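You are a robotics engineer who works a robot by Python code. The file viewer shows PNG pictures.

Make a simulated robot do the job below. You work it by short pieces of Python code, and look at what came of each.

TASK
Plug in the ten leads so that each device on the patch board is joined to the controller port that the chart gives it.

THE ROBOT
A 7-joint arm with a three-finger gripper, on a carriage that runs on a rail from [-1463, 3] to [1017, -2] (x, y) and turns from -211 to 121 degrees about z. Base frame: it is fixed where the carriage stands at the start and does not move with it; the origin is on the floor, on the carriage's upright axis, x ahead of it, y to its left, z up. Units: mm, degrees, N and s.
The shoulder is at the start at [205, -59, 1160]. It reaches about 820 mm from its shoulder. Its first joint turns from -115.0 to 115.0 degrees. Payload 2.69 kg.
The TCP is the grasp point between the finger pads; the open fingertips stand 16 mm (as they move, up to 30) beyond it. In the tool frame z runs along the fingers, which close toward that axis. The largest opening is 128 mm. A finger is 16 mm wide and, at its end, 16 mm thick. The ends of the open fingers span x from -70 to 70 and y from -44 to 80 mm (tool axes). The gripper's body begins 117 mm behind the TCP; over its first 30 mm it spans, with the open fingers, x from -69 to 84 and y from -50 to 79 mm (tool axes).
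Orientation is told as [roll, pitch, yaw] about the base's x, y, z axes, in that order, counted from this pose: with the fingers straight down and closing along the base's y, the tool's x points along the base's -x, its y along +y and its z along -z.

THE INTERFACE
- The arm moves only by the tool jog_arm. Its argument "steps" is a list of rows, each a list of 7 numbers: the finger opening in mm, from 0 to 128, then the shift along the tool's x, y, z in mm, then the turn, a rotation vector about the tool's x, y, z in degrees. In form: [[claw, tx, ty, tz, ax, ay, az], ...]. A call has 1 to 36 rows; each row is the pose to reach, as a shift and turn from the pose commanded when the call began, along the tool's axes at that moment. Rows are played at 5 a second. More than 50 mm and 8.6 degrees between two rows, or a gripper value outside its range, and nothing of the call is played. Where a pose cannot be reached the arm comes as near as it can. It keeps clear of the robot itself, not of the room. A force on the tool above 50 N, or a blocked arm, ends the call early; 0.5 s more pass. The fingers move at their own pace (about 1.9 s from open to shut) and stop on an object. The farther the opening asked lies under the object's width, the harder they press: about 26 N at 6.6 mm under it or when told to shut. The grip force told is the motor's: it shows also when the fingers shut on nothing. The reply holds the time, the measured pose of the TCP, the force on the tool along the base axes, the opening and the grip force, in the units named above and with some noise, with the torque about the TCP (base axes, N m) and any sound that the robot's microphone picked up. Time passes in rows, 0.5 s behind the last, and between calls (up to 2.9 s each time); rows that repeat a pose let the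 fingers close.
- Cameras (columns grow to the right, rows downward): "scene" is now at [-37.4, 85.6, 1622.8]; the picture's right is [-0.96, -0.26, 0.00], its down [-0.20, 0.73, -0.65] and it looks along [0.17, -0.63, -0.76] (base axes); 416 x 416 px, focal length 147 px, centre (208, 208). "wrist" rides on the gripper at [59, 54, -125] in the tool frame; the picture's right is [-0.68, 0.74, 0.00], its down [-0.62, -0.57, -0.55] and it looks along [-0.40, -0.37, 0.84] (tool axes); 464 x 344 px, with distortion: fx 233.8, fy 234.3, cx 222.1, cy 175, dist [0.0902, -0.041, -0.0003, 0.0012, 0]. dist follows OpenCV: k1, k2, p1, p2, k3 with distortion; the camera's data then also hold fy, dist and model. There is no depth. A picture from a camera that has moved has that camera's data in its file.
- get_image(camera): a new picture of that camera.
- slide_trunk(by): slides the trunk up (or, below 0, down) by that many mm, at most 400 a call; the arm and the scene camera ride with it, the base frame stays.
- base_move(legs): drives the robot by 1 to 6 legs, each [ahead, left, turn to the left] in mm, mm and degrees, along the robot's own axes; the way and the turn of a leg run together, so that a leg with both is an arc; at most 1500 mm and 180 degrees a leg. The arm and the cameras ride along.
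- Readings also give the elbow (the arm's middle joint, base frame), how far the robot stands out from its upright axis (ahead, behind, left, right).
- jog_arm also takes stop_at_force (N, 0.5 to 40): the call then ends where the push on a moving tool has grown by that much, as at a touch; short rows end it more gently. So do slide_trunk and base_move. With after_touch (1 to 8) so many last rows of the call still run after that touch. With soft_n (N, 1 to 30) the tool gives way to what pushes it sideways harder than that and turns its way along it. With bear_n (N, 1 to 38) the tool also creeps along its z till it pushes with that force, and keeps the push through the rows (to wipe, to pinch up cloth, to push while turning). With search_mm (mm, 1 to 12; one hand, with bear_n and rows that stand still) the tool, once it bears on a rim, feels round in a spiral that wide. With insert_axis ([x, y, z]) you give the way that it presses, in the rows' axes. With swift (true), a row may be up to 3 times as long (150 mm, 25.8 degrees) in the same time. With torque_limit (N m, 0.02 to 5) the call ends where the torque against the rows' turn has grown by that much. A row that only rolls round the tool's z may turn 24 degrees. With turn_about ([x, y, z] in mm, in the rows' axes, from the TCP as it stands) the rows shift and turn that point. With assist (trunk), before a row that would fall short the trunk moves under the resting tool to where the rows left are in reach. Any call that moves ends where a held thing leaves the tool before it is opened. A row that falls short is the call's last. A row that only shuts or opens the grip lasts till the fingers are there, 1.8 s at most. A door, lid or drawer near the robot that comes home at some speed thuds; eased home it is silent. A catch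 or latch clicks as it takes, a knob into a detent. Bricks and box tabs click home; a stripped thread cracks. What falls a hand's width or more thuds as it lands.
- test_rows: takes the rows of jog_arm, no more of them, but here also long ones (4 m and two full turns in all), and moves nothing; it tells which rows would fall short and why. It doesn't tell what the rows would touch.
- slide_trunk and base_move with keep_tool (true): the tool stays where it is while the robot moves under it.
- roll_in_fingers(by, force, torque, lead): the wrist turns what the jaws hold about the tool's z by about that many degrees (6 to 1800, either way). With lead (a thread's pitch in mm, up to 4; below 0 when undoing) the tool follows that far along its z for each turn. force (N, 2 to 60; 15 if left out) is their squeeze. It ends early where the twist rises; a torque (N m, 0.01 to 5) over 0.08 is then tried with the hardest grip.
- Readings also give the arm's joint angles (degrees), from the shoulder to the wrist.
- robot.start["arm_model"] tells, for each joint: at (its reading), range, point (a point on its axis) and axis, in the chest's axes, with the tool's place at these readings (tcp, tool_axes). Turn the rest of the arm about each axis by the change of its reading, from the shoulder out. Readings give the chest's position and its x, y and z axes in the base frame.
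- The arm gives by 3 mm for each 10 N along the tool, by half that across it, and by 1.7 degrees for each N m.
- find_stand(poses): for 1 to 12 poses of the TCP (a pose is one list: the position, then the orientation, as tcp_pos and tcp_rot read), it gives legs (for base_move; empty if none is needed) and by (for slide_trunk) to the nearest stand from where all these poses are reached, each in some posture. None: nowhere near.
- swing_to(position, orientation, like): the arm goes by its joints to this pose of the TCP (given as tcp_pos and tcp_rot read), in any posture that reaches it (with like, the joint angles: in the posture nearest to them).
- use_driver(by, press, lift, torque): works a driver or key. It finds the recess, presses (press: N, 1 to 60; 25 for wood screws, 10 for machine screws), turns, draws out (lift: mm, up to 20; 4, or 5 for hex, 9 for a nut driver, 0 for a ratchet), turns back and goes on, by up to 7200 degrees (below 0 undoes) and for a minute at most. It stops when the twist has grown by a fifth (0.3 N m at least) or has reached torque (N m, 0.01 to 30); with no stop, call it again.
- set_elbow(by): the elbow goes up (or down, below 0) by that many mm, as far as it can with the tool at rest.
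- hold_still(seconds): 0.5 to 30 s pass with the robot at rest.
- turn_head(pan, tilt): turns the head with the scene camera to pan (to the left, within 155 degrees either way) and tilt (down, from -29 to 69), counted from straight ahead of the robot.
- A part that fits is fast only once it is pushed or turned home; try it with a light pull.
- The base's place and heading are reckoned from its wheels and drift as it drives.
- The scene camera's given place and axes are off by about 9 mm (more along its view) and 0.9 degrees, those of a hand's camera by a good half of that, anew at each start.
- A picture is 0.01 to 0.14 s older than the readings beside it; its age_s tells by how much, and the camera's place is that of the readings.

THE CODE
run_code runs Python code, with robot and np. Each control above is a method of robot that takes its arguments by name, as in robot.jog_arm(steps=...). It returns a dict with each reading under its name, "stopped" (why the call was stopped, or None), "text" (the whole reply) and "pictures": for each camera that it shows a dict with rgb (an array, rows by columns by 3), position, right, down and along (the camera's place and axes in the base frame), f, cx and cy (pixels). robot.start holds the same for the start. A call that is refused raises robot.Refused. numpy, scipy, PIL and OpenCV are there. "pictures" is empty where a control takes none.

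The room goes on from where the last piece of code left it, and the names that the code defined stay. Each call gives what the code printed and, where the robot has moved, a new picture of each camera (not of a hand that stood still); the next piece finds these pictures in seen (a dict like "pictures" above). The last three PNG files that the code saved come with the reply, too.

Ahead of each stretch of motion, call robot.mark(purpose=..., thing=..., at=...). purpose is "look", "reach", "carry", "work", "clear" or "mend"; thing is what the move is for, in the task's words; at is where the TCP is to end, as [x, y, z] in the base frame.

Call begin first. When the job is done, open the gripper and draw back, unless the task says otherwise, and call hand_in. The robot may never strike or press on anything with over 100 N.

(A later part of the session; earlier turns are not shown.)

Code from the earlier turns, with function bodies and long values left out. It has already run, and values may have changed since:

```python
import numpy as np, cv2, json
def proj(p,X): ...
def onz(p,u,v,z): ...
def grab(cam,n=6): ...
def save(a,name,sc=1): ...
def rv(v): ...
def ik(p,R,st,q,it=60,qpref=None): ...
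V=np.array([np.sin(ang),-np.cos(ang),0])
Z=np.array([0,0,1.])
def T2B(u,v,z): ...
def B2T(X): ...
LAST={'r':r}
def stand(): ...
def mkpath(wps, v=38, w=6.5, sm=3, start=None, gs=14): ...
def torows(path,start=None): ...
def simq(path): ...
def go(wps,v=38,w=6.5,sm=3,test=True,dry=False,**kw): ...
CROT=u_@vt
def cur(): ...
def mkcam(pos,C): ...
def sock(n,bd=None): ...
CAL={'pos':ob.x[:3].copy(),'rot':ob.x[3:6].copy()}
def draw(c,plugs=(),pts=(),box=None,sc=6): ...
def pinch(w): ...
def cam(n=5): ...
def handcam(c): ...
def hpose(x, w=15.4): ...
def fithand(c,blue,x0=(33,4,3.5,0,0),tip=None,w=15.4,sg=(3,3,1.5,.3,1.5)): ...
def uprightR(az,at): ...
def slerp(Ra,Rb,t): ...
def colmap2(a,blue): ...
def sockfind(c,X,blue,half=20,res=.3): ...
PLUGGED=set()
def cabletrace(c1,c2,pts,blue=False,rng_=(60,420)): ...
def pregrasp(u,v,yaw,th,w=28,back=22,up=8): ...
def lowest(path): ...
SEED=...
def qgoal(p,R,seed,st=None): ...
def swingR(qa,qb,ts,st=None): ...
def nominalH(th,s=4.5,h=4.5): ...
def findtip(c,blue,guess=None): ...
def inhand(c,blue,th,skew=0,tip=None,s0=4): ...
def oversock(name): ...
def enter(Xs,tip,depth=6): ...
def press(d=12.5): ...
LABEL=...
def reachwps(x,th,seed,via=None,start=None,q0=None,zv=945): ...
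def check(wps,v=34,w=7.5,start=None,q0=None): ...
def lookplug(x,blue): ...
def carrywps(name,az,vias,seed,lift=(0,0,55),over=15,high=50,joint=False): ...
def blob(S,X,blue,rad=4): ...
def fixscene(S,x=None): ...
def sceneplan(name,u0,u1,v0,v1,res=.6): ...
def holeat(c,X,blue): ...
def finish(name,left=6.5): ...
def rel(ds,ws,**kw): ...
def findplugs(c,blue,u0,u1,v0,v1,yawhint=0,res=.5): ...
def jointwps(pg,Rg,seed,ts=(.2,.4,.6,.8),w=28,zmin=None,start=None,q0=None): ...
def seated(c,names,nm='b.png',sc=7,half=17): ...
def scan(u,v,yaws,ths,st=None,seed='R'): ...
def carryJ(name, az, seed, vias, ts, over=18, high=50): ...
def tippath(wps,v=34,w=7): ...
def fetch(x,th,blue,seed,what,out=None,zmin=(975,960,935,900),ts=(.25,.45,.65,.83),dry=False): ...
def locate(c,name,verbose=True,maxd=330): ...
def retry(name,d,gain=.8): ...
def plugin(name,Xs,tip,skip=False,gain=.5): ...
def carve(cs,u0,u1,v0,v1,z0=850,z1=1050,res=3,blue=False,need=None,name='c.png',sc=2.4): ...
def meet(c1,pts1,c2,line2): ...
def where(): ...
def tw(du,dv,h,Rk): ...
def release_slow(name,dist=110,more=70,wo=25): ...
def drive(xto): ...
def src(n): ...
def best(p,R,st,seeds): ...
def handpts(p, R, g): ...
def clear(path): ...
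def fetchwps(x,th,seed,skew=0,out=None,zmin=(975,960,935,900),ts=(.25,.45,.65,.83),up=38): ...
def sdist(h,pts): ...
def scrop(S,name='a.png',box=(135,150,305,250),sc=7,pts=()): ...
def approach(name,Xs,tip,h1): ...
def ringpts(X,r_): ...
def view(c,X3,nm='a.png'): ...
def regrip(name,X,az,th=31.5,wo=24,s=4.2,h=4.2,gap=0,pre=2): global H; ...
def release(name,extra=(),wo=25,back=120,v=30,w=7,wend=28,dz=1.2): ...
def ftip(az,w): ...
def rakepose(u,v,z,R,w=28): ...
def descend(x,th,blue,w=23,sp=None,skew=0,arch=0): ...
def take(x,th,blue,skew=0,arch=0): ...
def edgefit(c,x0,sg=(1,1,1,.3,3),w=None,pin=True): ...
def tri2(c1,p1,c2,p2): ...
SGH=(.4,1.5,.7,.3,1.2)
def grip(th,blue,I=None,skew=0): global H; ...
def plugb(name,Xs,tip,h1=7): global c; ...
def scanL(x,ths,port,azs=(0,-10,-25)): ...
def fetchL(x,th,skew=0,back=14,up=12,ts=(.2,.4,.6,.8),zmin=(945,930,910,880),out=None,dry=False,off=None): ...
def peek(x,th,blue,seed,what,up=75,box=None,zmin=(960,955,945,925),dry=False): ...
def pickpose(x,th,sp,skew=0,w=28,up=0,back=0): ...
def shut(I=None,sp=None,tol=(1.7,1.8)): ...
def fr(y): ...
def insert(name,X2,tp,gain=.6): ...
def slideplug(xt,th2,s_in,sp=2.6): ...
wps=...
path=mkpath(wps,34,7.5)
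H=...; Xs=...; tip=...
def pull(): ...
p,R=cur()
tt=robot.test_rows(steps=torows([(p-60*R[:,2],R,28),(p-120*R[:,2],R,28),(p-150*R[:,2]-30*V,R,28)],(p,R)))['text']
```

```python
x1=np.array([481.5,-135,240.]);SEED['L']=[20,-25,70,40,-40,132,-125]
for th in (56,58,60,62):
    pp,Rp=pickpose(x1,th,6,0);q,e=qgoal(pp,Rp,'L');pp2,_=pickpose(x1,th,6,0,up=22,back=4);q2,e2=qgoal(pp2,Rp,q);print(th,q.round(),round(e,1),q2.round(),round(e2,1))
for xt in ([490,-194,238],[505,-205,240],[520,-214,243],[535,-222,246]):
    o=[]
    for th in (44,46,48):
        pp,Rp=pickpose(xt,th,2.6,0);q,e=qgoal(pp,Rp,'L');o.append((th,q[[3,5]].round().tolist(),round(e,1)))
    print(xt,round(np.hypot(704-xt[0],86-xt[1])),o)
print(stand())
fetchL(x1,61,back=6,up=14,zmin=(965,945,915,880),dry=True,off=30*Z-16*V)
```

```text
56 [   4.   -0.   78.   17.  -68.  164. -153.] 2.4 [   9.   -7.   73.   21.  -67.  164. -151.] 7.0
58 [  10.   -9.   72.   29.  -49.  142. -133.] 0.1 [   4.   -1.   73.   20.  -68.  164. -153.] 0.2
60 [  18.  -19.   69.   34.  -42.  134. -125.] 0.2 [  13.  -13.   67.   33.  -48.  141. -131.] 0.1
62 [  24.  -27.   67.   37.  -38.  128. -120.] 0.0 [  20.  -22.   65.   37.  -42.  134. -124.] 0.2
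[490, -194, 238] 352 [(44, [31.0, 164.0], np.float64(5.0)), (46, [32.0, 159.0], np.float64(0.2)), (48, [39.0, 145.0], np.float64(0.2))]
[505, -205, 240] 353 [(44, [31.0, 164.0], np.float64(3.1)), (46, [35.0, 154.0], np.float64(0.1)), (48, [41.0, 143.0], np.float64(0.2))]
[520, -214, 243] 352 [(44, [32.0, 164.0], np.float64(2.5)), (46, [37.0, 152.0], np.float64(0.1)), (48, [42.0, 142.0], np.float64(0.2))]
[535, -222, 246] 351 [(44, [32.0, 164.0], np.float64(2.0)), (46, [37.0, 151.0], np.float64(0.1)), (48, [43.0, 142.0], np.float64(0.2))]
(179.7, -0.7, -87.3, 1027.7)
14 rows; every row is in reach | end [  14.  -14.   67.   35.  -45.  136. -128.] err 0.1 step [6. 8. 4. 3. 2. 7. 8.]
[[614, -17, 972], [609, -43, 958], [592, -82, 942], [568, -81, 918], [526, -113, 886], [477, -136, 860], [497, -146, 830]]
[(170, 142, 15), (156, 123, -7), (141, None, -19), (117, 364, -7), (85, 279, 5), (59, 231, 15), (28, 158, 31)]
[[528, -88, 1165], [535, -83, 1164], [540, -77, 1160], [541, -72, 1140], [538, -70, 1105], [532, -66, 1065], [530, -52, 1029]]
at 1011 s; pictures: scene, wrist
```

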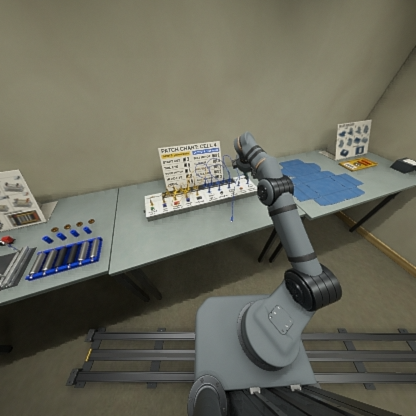

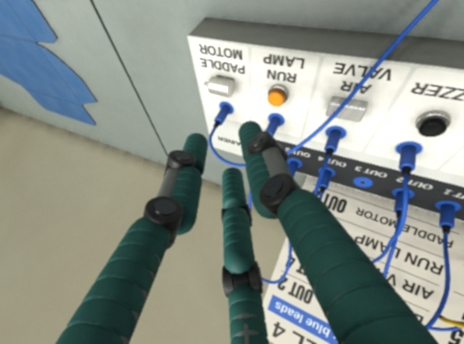

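```python
x2=fetchL(x1,60.5,back=6,up=14,zmin=(965,945,915,880),off=30*Z-16*V)
if x2 is not None:
    I=descend(x2,60,True,sp=6.5);print(I['ok'])
    if I['ok']: x2=slideplug([505,-207,239],47,I['s'])
```

```text
14 rows; every row is in reach | end [  13.  -12.   67.   33.  -46.  138. -130.] err 0.2 step [6. 8. 4. 4. 2. 7. 8.]
go 14 rows; stopped None err 5.0 mm 0.5 deg F [0.5, -0.1, 0.3] w 27.5 0.1 q [11.4, -11.0, 66.1, 34.6, -46.5, 138.3, -129.5] chest 1027.7
plug [ 480.   -133.45  241.68] 0.1 pinch [ 479.62 -136.58  832.97]
touch: stopped in row 8: F [-0.5, 0.8, 0.5] {'s': 6.95, 'lat': 0.83, 'dyaw': 0.7, 'z': 810.31, 'e': 0.15} [13.3, -13.6, 69.0, 34.5, -43.9, 134.8, -128.5]
True
 rel 3 None F [0.1, 0.1, 4.7] w 15.8 19.3 
slid None [0.6, -0.7, 2.6] 15.8
None [0.5, -0.1, 0.1] [15.0, -8.8, 71.1, 38.5, -55.2, 149.0, -142.7]
plug [ 506.39 -199.92  247.39] 0.11 pinch [ 504.08 -206.99  812.05]
at 1028 s; pictures: scene, wrist, b.png, a.png
```

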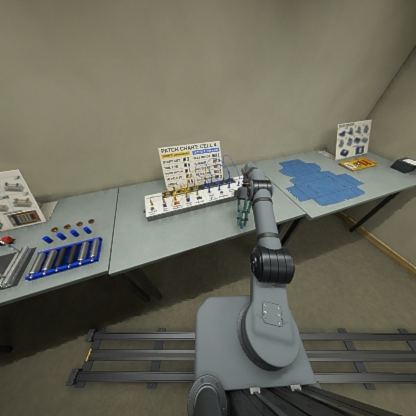

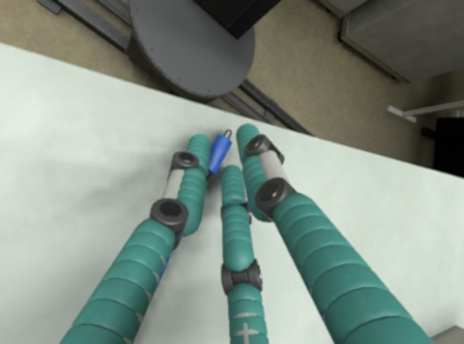

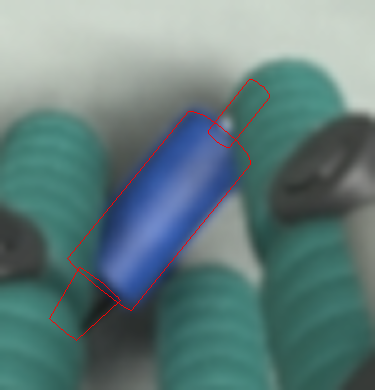

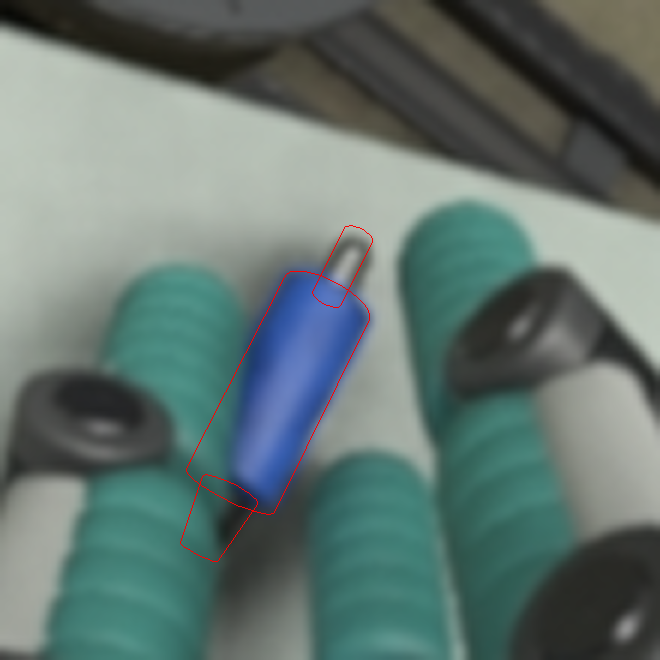

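```python
p,R=cur();qn=np.array(LAST['r']['joint angles'])
for th in (46,47,48,49,50):
  for sk in (0,-3):
    pp,Rp=pickpose(x2,th,2.2,sk,w=23);q,e=ik(pp,Rp,stand(),qn,it=150);pp2,_=pickpose(x2,th,.2,sk,up=3,w=23);q2,e2=ik(pp2,Rp,stand(),q,it=150)
    print(th,sk,q.round(),round(e,1),round(e2,1),robot.test_rows(steps=torows([(pp2,Rp,23),(pp-4*Z,Rp,23),(pp+15*Z,Rp,23)],(p,R)))['text'][:130])
```

```text
46 0 [   6.   -0.   76.   29.  -74.  164. -164.] 2.9 4.4 would fall short: row 1, 2, 3 (row 1: joint 6 at its end (1 is at the shoulder); short by 5.0 mm and 3.0 degrees; no clear posture
46 -3 [   7.   -0.   76.   29.  -73.  164. -162.] 2.8 4.3 would fall short: row 1, 2, 3 (row 1: joint 6 at its end (1 is at the shoulder); short by 5.0 mm and 2.0 degrees; no clear posture
47 0 [   7.   -2.   76.   29.  -73.  163. -163.] 0.2 1.6 every row is in reach
47 -3 [   8.   -2.   76.   30.  -71.  162. -160.] 0.2 1.4 every row is in reach
48 0 [  11.   -6.   73.   34.  -63.  153. -153.] 0.1 0.1 every row is in reach
48 -3 [  12.   -7.   73.   34.  -61.  152. -150.] 0.1 0.1 every row is in reach
49 0 [  13.  -10.   71.   37.  -58.  147. -147.] 0.2 0.1 every row is in reach
49 -3 [  14.  -10.   71.   38.  -56.  146. -144.] 0.1 0.1 every row is in reach
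50 0 [  16.  -13.   70.   41.  -53.  142. -142.] 0.0 0.1 every row is in reach
50 -3 [  16.  -13.   70.   41.  -52.  142. -140.] 0.2 0.1 every row is in reach
at 1028 s; pictures: scene, wrist
```

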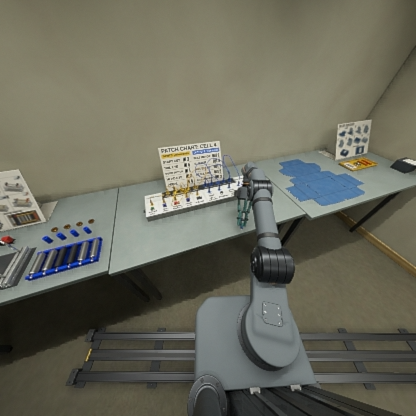

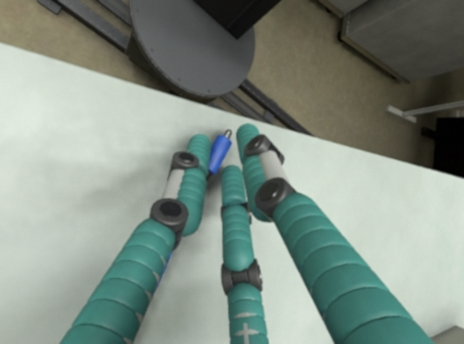

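```python
I=descend(x2,48.5,True,sp=2.0);LAST['I']=I
if I['ok']:
    r=shut(I,1.9,(.7,.7));c=cam(8);H=edgefit(c,(48.5,1.9,4,0,I['dyaw']),sg=SGH);save(LAST['ef'],'a.png')
    for az in (18,13,8):
        Ri=uprightR(az,H['a']);print(az,[ (q.round().astype(int).tolist(),round(e,1)) for q,e in [qgoal(sock('OUT3')+h*Z-Ri@H['tip'],Ri,'iP') for h in (-10,40)]])
```

```text
touch: stopped in row 8: F [-0.1, -0.2, 1.2] {'s': 2.01, 'lat': 0.91, 'dyaw': -1.44, 'z': 810.24, 'e': 0.12} [11.0, -6.8, 72.2, 35.8, -61.5, 150.8, -151.1]
 rel 3 None F [-0.8, 1.1, 3.7] w 15.5 23.3 
edgefit 35 0 [48.52  2.72  3.63 -0.25 -2.98] [0.14 0.  ] rms 0.07 [-2.07 15.89 47.39] [242.4  126.46]
18 [([38, -43, 63, 49, 33, 32, -157], np.float64(0.0)), ([34, -38, 57, 50, 27, 38, -153], np.float64(0.1))]
13 [([38, -45, 61, 54, 31, 25, -147], np.float64(0.1)), ([34, -39, 55, 55, 24, 30, -143], np.float64(0.0))]
8 [([36, -44, 58, 60, 26, 18, -135], np.float64(0.2)), ([31, -39, 52, 61, 19, 24, -131], np.float64(0.0))]
at 1037 s; pictures: scene, wrist, b.png, a.png
```

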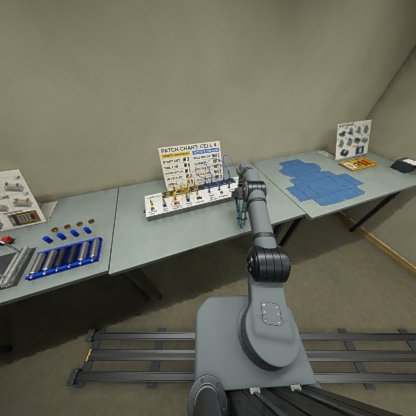

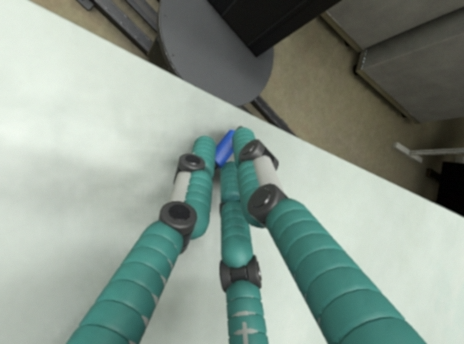

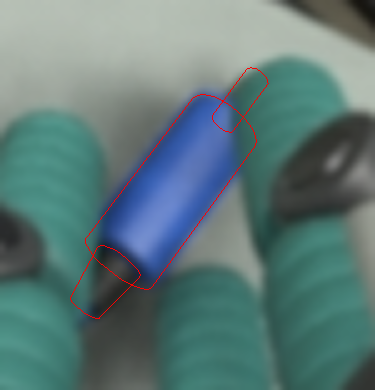

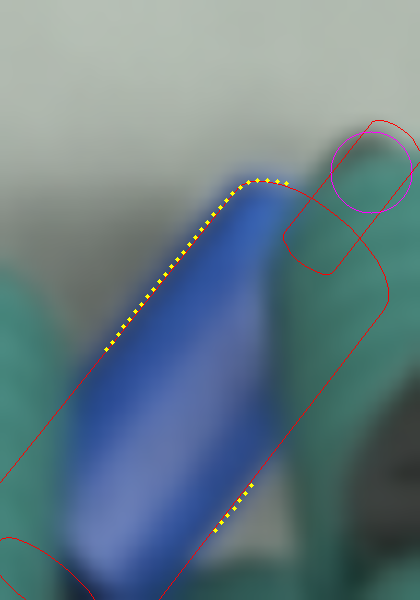

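```python
wps=carrywps('OUT3',17,[((497,-215,878),.2),((512,-140,915),.5),((528,-45,925),.8),((533,48,905),.98)],'iP',lift=(0,-3,20),over=18,high=19)
rest=wps[-1:];wps=wps[:-2]
path=mkpath(wps,32,7.5);print(tippath(wps,32));print(simq(path)[0][::2].round());print(clear(path)[::2])
if check(wps,32,7.5):
    r=go(wps,v=32,w=7.5);c=cam();t,R=c['tool']
    save(draw(c,[],[sock('OUT3'),t+R@H['tip'],T2B(522,95,888),T2B(511,141,873)],sc=2),'a.png');S=fixscene(grab('scene',6));scrop(S,'b.png',box=(180,130,280,230),sc=8)
```

```text
[[490, -235, 810], [492, -232, 841], [497, -214, 875], [504, -183, 893], [511, -147, 911], [518, -106, 917], [526, -60, 922], [530, -2, 915], [533, 47, 905]]
[[  10.   -6.   73.   35.  -63.  153. -153.]
 [  16.  -14.   61.   46.  -52.  140. -144.]
 [  25.  -26.   47.   58.  -38.  122. -134.]
 [  31.  -33.   38.   64.  -29.  106. -130.]
 [  38.  -40.   32.   70.  -19.   89. -128.]
 [  45.  -48.   29.   76.   -8.   68. -129.]
 [  52.  -55.   30.   80.    7.   48. -135.]
 [  58.  -62.   40.   76.   29.   33. -152.]
 [  61.  -64.   43.   73.   35.   30. -158.]]
[(14, 133, 20), (49, 215, 5), (91, None, -30), (117, None, -60), (138, None, -80), (144, None, -74), (145, None, -29), (129, 83, 30), (125, 78, 45)]
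17 rows; every row is in reach | end [  61.  -64.   43.   73.   35.   30. -158.] err 0.1 step [ 5.  7.  8.  8. 11. 11.  9.]
go 17 rows; stopped None err 1.6 mm 0.3 deg F [-0.4, -0.1, -0.6] w 15.5 22.8 q [63.6, -67.4, 44.5, 70.5, 33.8, 30.9, -156.3] chest 1026.2
at 1046 s; pictures: scene, wrist, a.png, b.png
```

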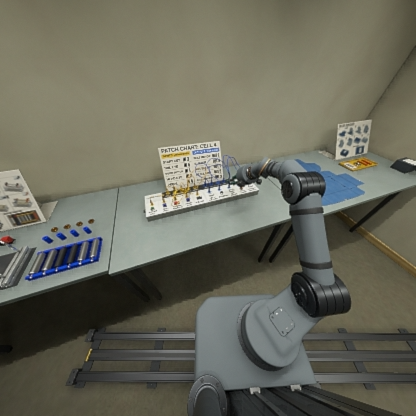

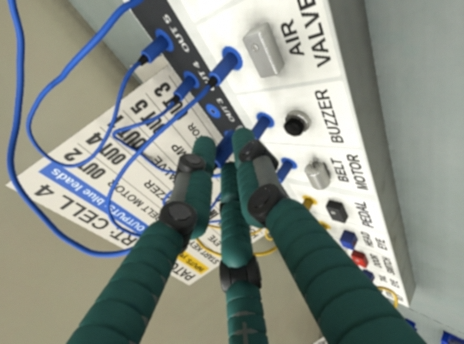

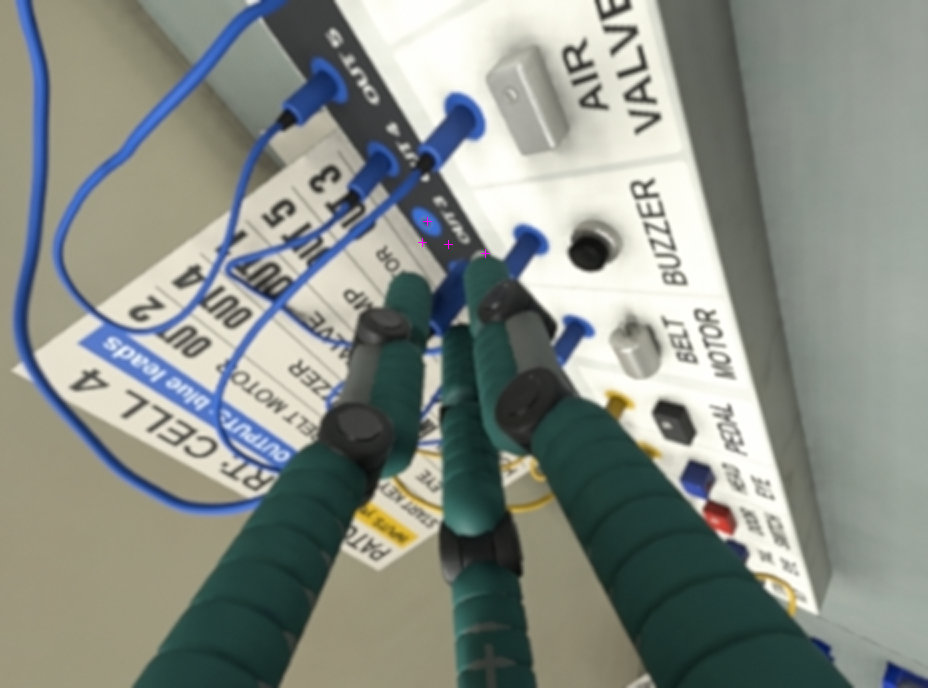

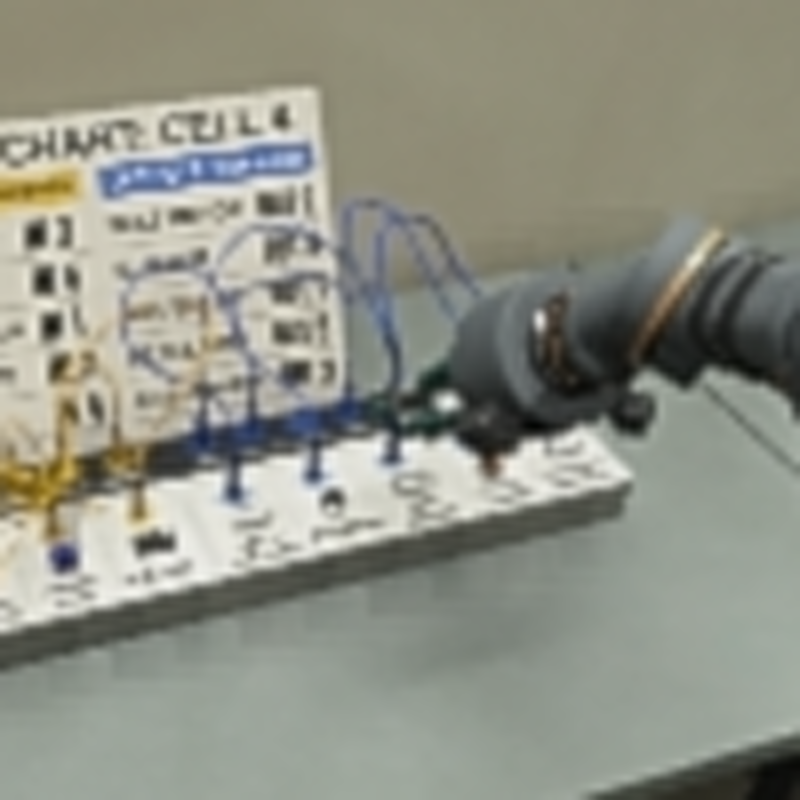

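```python
xx_=H['x'].copy();xx_[0]-=1.5;Ri=uprightR(17,hpose(xx_,15.5)[1])
print(clear([(sock('OUT3')-10*Z-Ri@H['tip'],Ri,15)]))
wps=[(T2B(522,95,888)-Ri@H['tip'],Ri,6),(T2B(511,141,873)-Ri@H['tip'],Ri,6),(sock('OUT3')+18*Z-Ri@H['tip'],Ri,6)]
if check(wps,22):
    r=go(wps,v=22,w=7.5)
    c=cam(10);H=edgefit(c,H['x'],sg=(.7,1,.7,.3,1.2));save(LAST['ef'],'a.png')
    c,Xs,tip=oversock('OUT3')
```

```text
[(54, 8, 165)]
9 rows; every row is in reach | end [  35.  -40.   60.   47.   24.   37. -149.] err 0.2 step [5. 5. 3. 4. 2. 2. 1.]
go 9 rows; stopped None err 0.8 mm 0.2 deg F [0.0, -0.5, -0.8] w 15.5 23.2 q [36.2, -41.0, 60.4, 47.5, 24.0, 36.7, -149.0] chest 1026.2
edgefit 20 0 [48.54  2.91  3.66 -0.28 -3.4 ] [-0.33  0.  ] rms 0.09 [-2.34 15.72 47.26] [242.47 126.91]
no sockets seen
hole [506.04 164.56 847.78] False tip [505.65 163.77 866.42] axis [-0.01  0.02 -1.  ]
at 1053 s; pictures: scene, wrist, a.png, b.png
```

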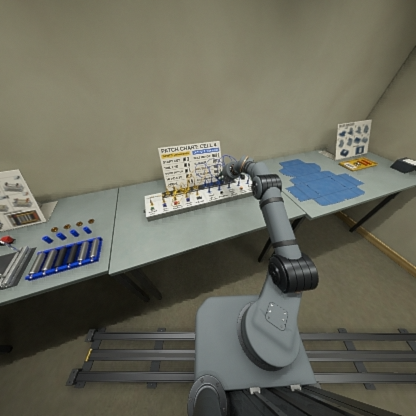

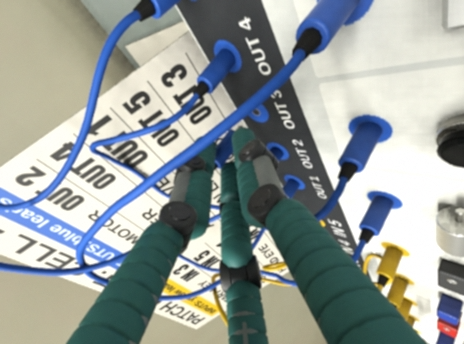

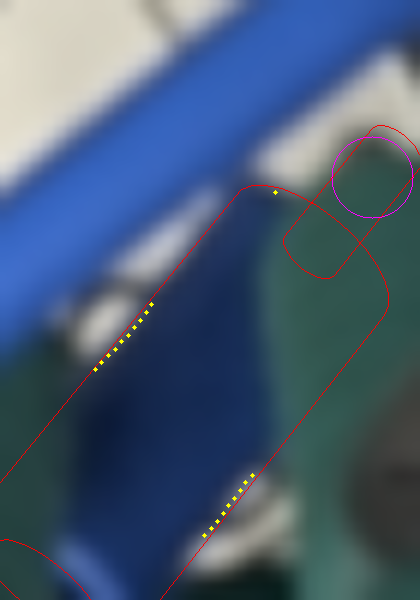

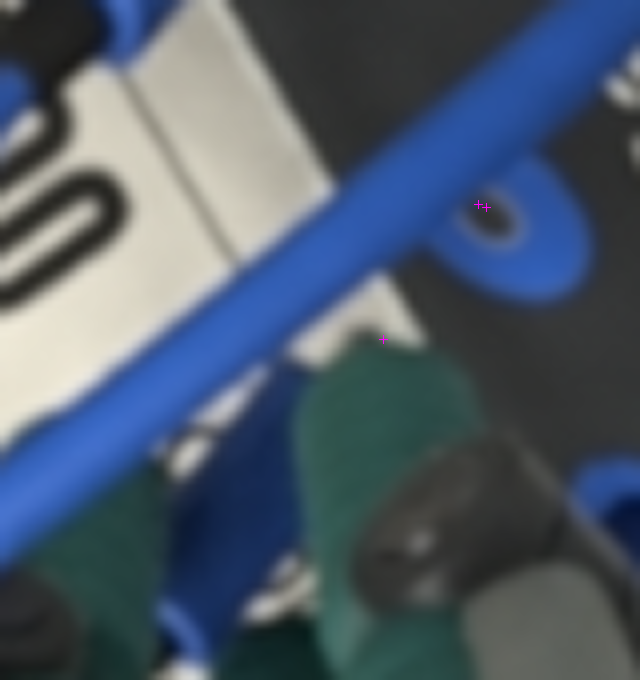

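```python
Xh=onz(c,255.9,111.35,848.0);X3,dark=holeat(c,Xh,True);print(B2T(Xh),B2T(X3),dark)
Xs=(Xh+X3)/2
c,X2,tp,ok=approach('OUT3',Xs,tip,7.5)
X3,dark=holeat(c,Xs,True);print('dot',B2T(X3),dark,'tip',B2T(tp))
save(draw(c,[],[X3,tp,tp*[1,1,0]+Xs[2]*Z],box=(220,95,275,150),sc=11),'b.png')
g=dict(c,rgb=255*(np.clip(c['rgb'],0,255)/255)**.7);sh_=(Xs-sock('OUT3'))
save(draw(g,[(sock(n)+sh_+28*Z,-Z) for n in ('D8','D7','D6','OUT4','OUT5')],[Xs,tp],box=(100,0,464,260),sc=3),'a.png')
```

```text
[504.88 163.39 848.  ] [504.62 163.87 848.  ] 0.645621
 rel 4 None F [0.2, -0.3, -1.2] w 15.5 23.3 
no sockets seen
off [ 1.6 -0.8 -7. ] False vs first [ 0.3 -1.7 -6.8]
dot [504.38 164.37 848.  ] 0.5827522 tip [504.43 165.38 854.82]
at 1057 s; pictures: scene, wrist, b.png, a.png
```

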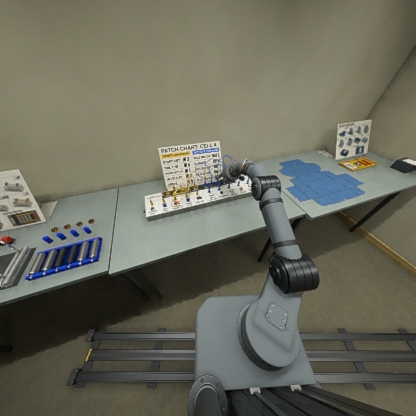

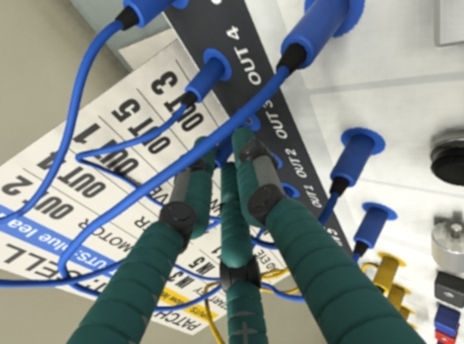

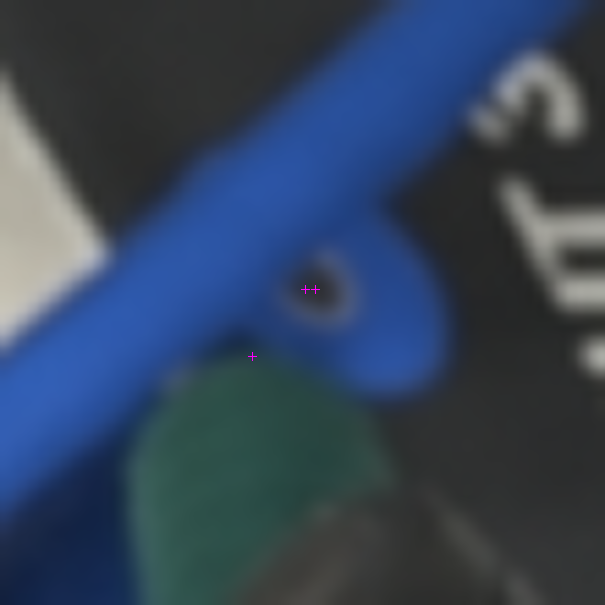

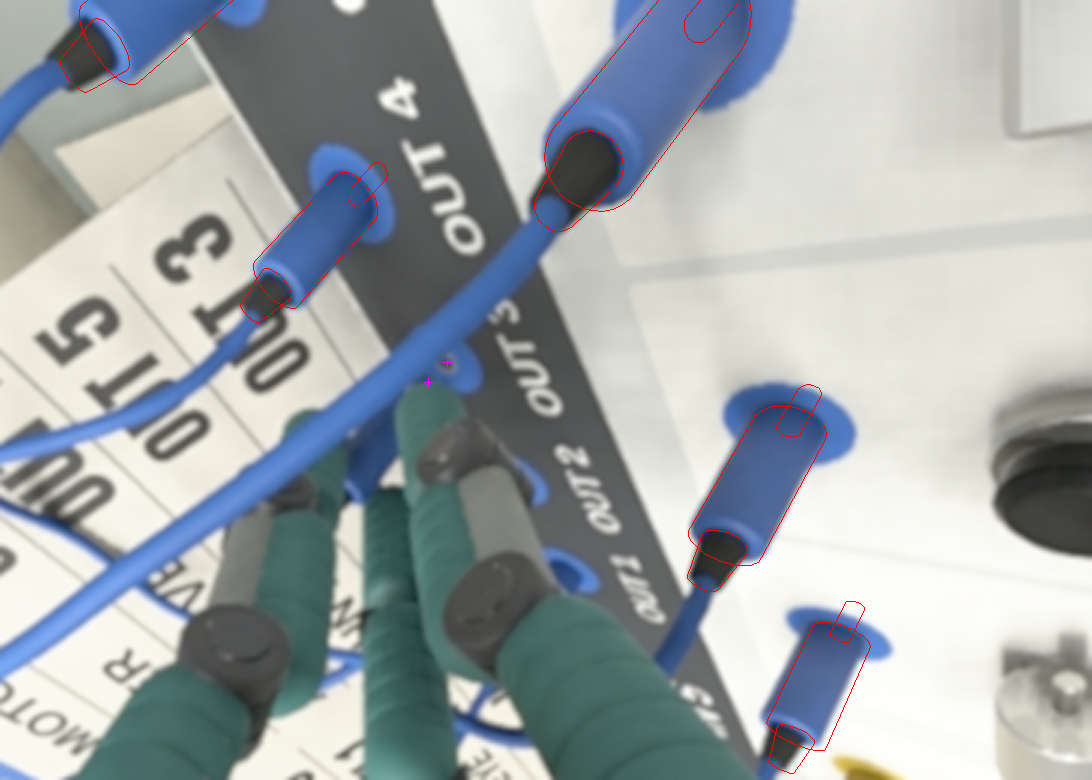

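```python
def finish(name,left=6.5):
    r=press(left+9-max(0,LAST['r']['force'][2])/1.7)
    if 'snap' not in str(r.get('heard')): print('NO SNAP');return False
    r=pull();ok=r['mean force'][2]<-1.2 and not r.get('heard')
    print('holds' if ok else 'PULL UNCLEAR')
    if ok: PLUGGED.add(name)
    return ok
X2=(X3*2+Xs)/3
print(insert('OUT3',X2,tp,gain=.7));c=cam(4);where()
```

```text
rel 6 None F [0.1, 0.8, 2.8] w 15.5 23.0 
depth 2.7 moved [-0.2 -1.9 -9.5]
 rel 6 None F [0.3, 1.4, 12.5] w 15.7 23.8 snap
 rel 4 None F [1.9, 1.7, -3.3] w 15.9 23.4 
  pull mean [1.32, 1.04, -2.58]
holds
True
tip [503.9  163.67 837.89] third [509.86 145.8  855.62] T [130. -70.  70.] plug [126. -24.  60.] finger [ 74. -59.  12.]
at 1064 s; pictures: scene, wrist
```

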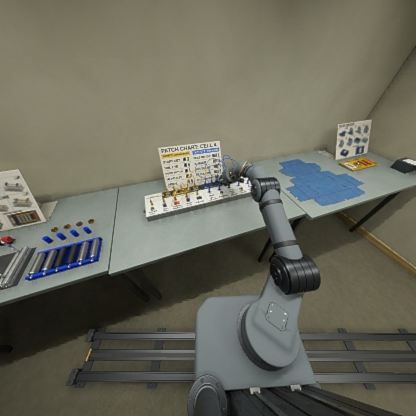

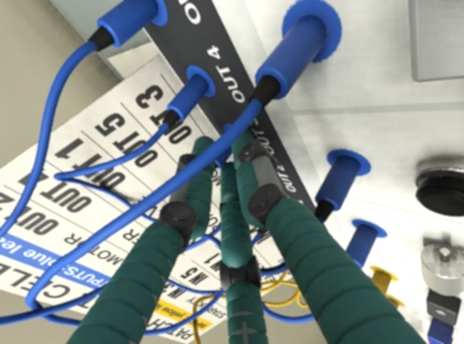

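```python
p,R=cur();print(robot.test_rows(steps=torows([(p-80*R[:,2],R,26),(p-175*R[:,2],R,28)],(p,R)))['text'])
robot.mark(purpose='clear',thing='plug in '+LABEL['OUT3'],at=list(p-175*R[:,2]))
r=rel([-Z*.3,Z*1.2],[20,24])
r=rel([-R[:,2]*d for d in np.arange(5,81,5)],24,stop_at_force=7)
if not r['stopped']:
    p,R=cur();r=go([(p-95*R[:,2],R,28)],v=25)
c=cam(8);cD=c;save(c['rgb'],'a.png',2);S=fixscene(grab('scene',8));scrop(S,'b.png',box=(140,130,280,230),sc=8)
```

```text
every row is in reach
 rel 2 None F [0.5, -0.7, 0.3] w 23.9 0.0 
 rel 16 None F [-0.7, -0.3, 0.0] w 23.9 0.1 
go 7 rows; stopped None err 2.2 mm 0.2 deg F [-0.1, 0.3, 0.5] w 27.9 0.1 q [60.3, -63.9, 36.9, 71.0, 24.4, 37.6, -150.8] chest 1025.1
at 1073 s; pictures: scene, wrist, a.png, b.png
```

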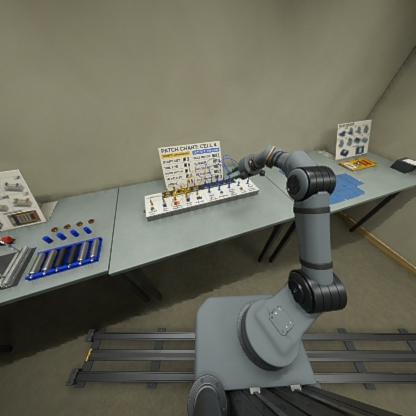

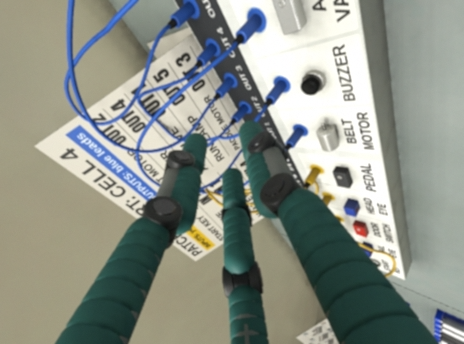

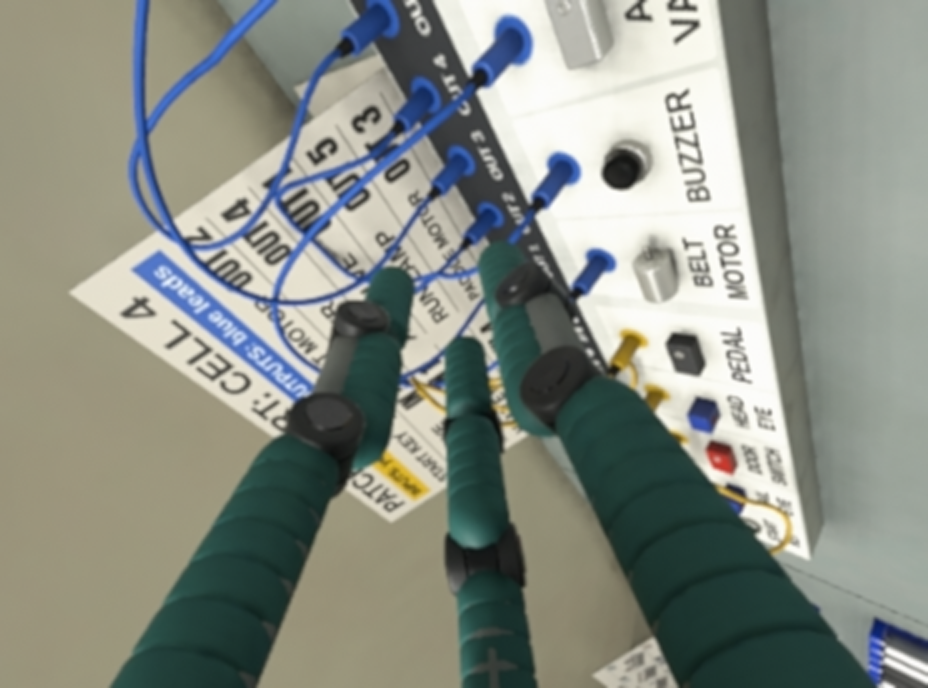

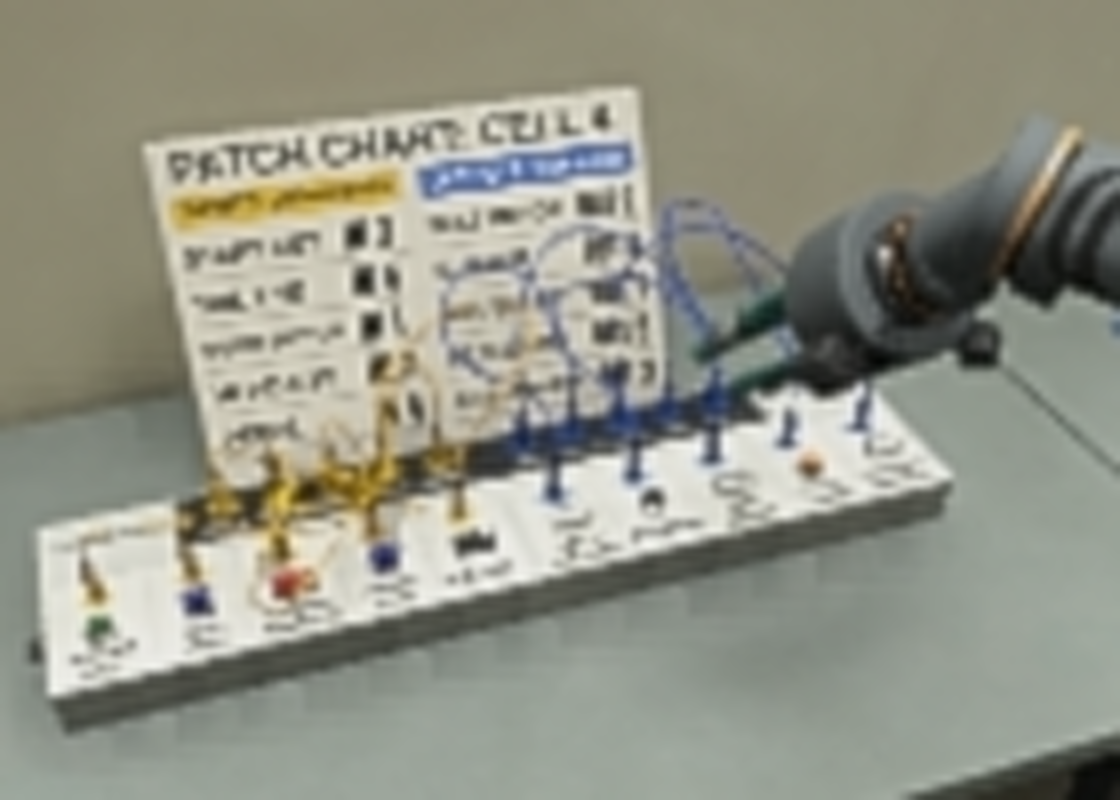

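```python
seated(c,['OUT4','OUT3','OUT2','D8','D7','D6'],'a.png',sc=6)
Rf=uprightR(-35,nominalH(40)['a']);pf=T2B(430,-90,1020)
cc_=handcam(c);p,R=cur()
def camfor(p_,R_):
    return mkcam(p_+R_@CAL['pos'],R_@rv(CAL['rot'])@CROT)
for az,th,P in ((-35,40,(430,-90,1020)),(-40,40,(420,-60,1030)),(-40,50,(420,-60,1010))):
    Rf=uprightR(az,nominalH(th)['a']);pf=T2B(*P);cf=camfor(pf,Rf)
    print(az,th,{n:proj(cf,sock(n))[0].round().astype(int).tolist() for n in ('D1','D3','D5','D6','D10','IN1','IN5','OUT1','OUT5')})
    wps=[(p-45*V,R,40),(pf,Rf,90)];check(wps,30,6)
```

```text
-35 40 {'D1': [527, 257], 'D3': [422, 207], 'D5': [323, 161], 'D6': [274, 139], 'D10': [123, 65], 'IN1': [406, 231], 'IN5': [302, 180], 'OUT1': [264, 162], 'OUT5': [181, 121]}
13 rows; every row is in reach | end [ 20. -54.   7. 109. -59.  54. -25.] err 0.1 step [ 9.  6.  6.  8. 20.  8. 27.]
-40 40 {'D1': [575, 239], 'D3': [459, 188], 'D5': [340, 144], 'D6': [284, 123], 'D10': [128, 60], 'IN1': [441, 220], 'IN5': [318, 169], 'OUT1': [276, 152], 'OUT5': [187, 114]}
14 rows; every row is in reach | end [ 16. -50.  13.  98. -60.  62. -27.] err 0.2 step [ 9.  6.  5.  7. 19.  8. 25.]
-40 50 {'D1': [573, 267], 'D3': [492, 208], 'D5': [360, 146], 'D6': [301, 118], 'D10': [143, 40], 'IN1': [468, 236], 'IN5': [335, 168], 'OUT1': [291, 146], 'OUT5': [203, 99]}
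14 rows; every row is in reach | end [-79.  78.  22.  98. -63.  25. -25.] err 0.2 step [26. 29.  9. 13. 22.  9. 31.]
at 1073 s; pictures: scene, wrist, a.png
```

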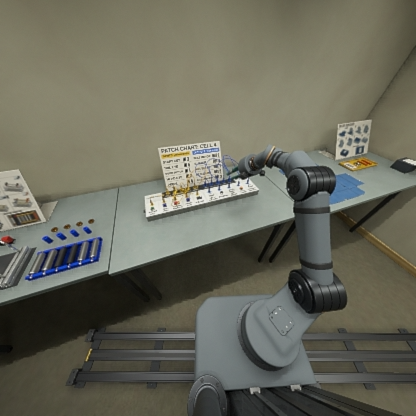

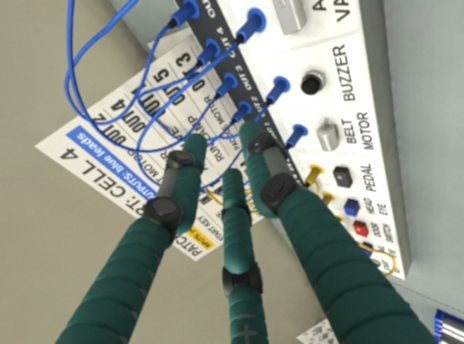

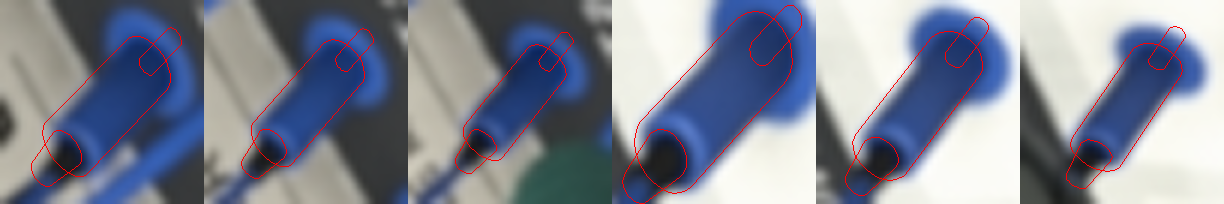

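```python
for az,th,P in ((0,28,(400,-90,1030)),(-10,28,(380,-100,1040)),(-15,30,(360,-110,1040)),(-20,30,(340,-120,1040))):
    Rf=uprightR(az,nominalH(th)['a']);pf=T2B(*P);cf=camfor(pf,Rf)
    print(az,th,{n:proj(cf,sock(n))[0].round().astype(int).tolist() for n in ('D1','D3','D5','D6','D10','IN1','IN5','OUT1','OUT5')})
    wps=[(p-50*V+10*Z,slerp(R,uprightR(12,nominalH(th)['a']),.6),40),(pf,Rf,95)];check(wps,30,6)
```

```text
0 28 {'D1': [308, 230], 'D3': [268, 191], 'D5': [219, 142], 'D6': [183, 107], 'D10': [-12, -84], 'IN1': [251, 207], 'IN5': [192, 155], 'OUT1': [162, 128], 'OUT5': [60, 37]}
10 rows; every row is in reach | end [ 41. -66.  15.  88. -21.  58. -94.] err 0.1 step [ 3.  3.  4.  4.  9.  7. 10.]
-10 28 {'D1': [333, 226], 'D3': [283, 188], 'D5': [225, 143], 'D6': [187, 113], 'D10': [3, -31], 'IN1': [270, 207], 'IN5': [204, 159], 'OUT1': [172, 136], 'OUT5': [78, 68]}
11 rows; every row is in reach | end [ 35. -67.  12.  89. -31.  63. -76.] err 0.1 step [ 4.  3.  4.  5.  8.  7. 12.]
-15 30 {'D1': [344, 221], 'D3': [288, 183], 'D5': [226, 140], 'D6': [187, 113], 'D10': [11, -11], 'IN1': [277, 204], 'IN5': [208, 158], 'OUT1': [176, 136], 'OUT5': [85, 76]}
12 rows; every row is in reach | end [ 33. -71.  10.  93. -39.  63. -61.] err 0.1 step [ 4.  3.  4.  5.  8.  6. 14.]
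-20 30 {'D1': [350, 219], 'D3': [288, 182], 'D5': [223, 142], 'D6': [183, 118], 'D10': [18, 15], 'IN1': [281, 204], 'IN5': [208, 161], 'OUT1': [176, 142], 'OUT5': [89, 90]}
12 rows; every row is in reach | end [ 29. -73.  10.  94. -44.  68. -52.] err 0.1 step [ 4.  3.  5.  6.  9.  6. 15.]
at 1073 s; pictures: scene, wrist
```

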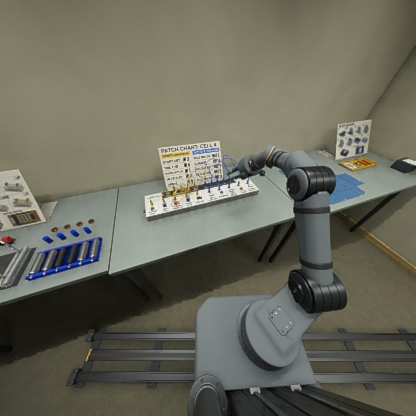

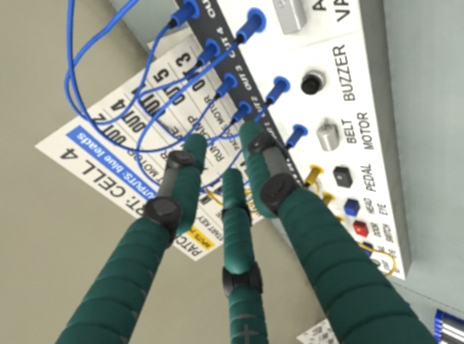

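```python
Rf=uprightR(-22,nominalH(28)['a']);pf=T2B(375,-110,1030)
wps=[(p-50*V+10*Z,slerp(R,uprightR(12,nominalH(28)['a']),.6),40),(pf,Rf,115)]
robot.mark(purpose='clear',thing='patch board',at=list(pf))
if check(wps,26,5):
    r=go(wps,v=26,w=5)
c=cam(12);save(c['rgb'],'a.png',3)
S=fixscene(grab('scene',10));scrop(S,'b.png',box=(135,130,275,230),sc=8)
print(sorted(PLUGGED),len(PLUGGED))
```

```text
13 rows; every row is in reach | end [ 32. -69.  12.  92. -40.  66. -57.] err 0.1 step [ 4.  3.  4.  5.  8.  6. 14.]
go 13 rows; stopped None err 4.3 mm 0.5 deg F [0.1, -0.1, -0.3] w 114.4 0.0 q [31.6, -68.5, 11.9, 93.1, -40.0, 64.6, -55.5] chest 1025.1
['D1', 'D10', 'D2', 'D3', 'D4', 'D5', 'D6', 'D7', 'D8', 'D9', 'IN1', 'IN2', 'IN3', 'IN4', 'IN5', 'OUT1', 'OUT2', 'OUT3', 'OUT4', 'OUT5'] 20
at 1076 s; pictures: scene, wrist, a.png, b.png
```

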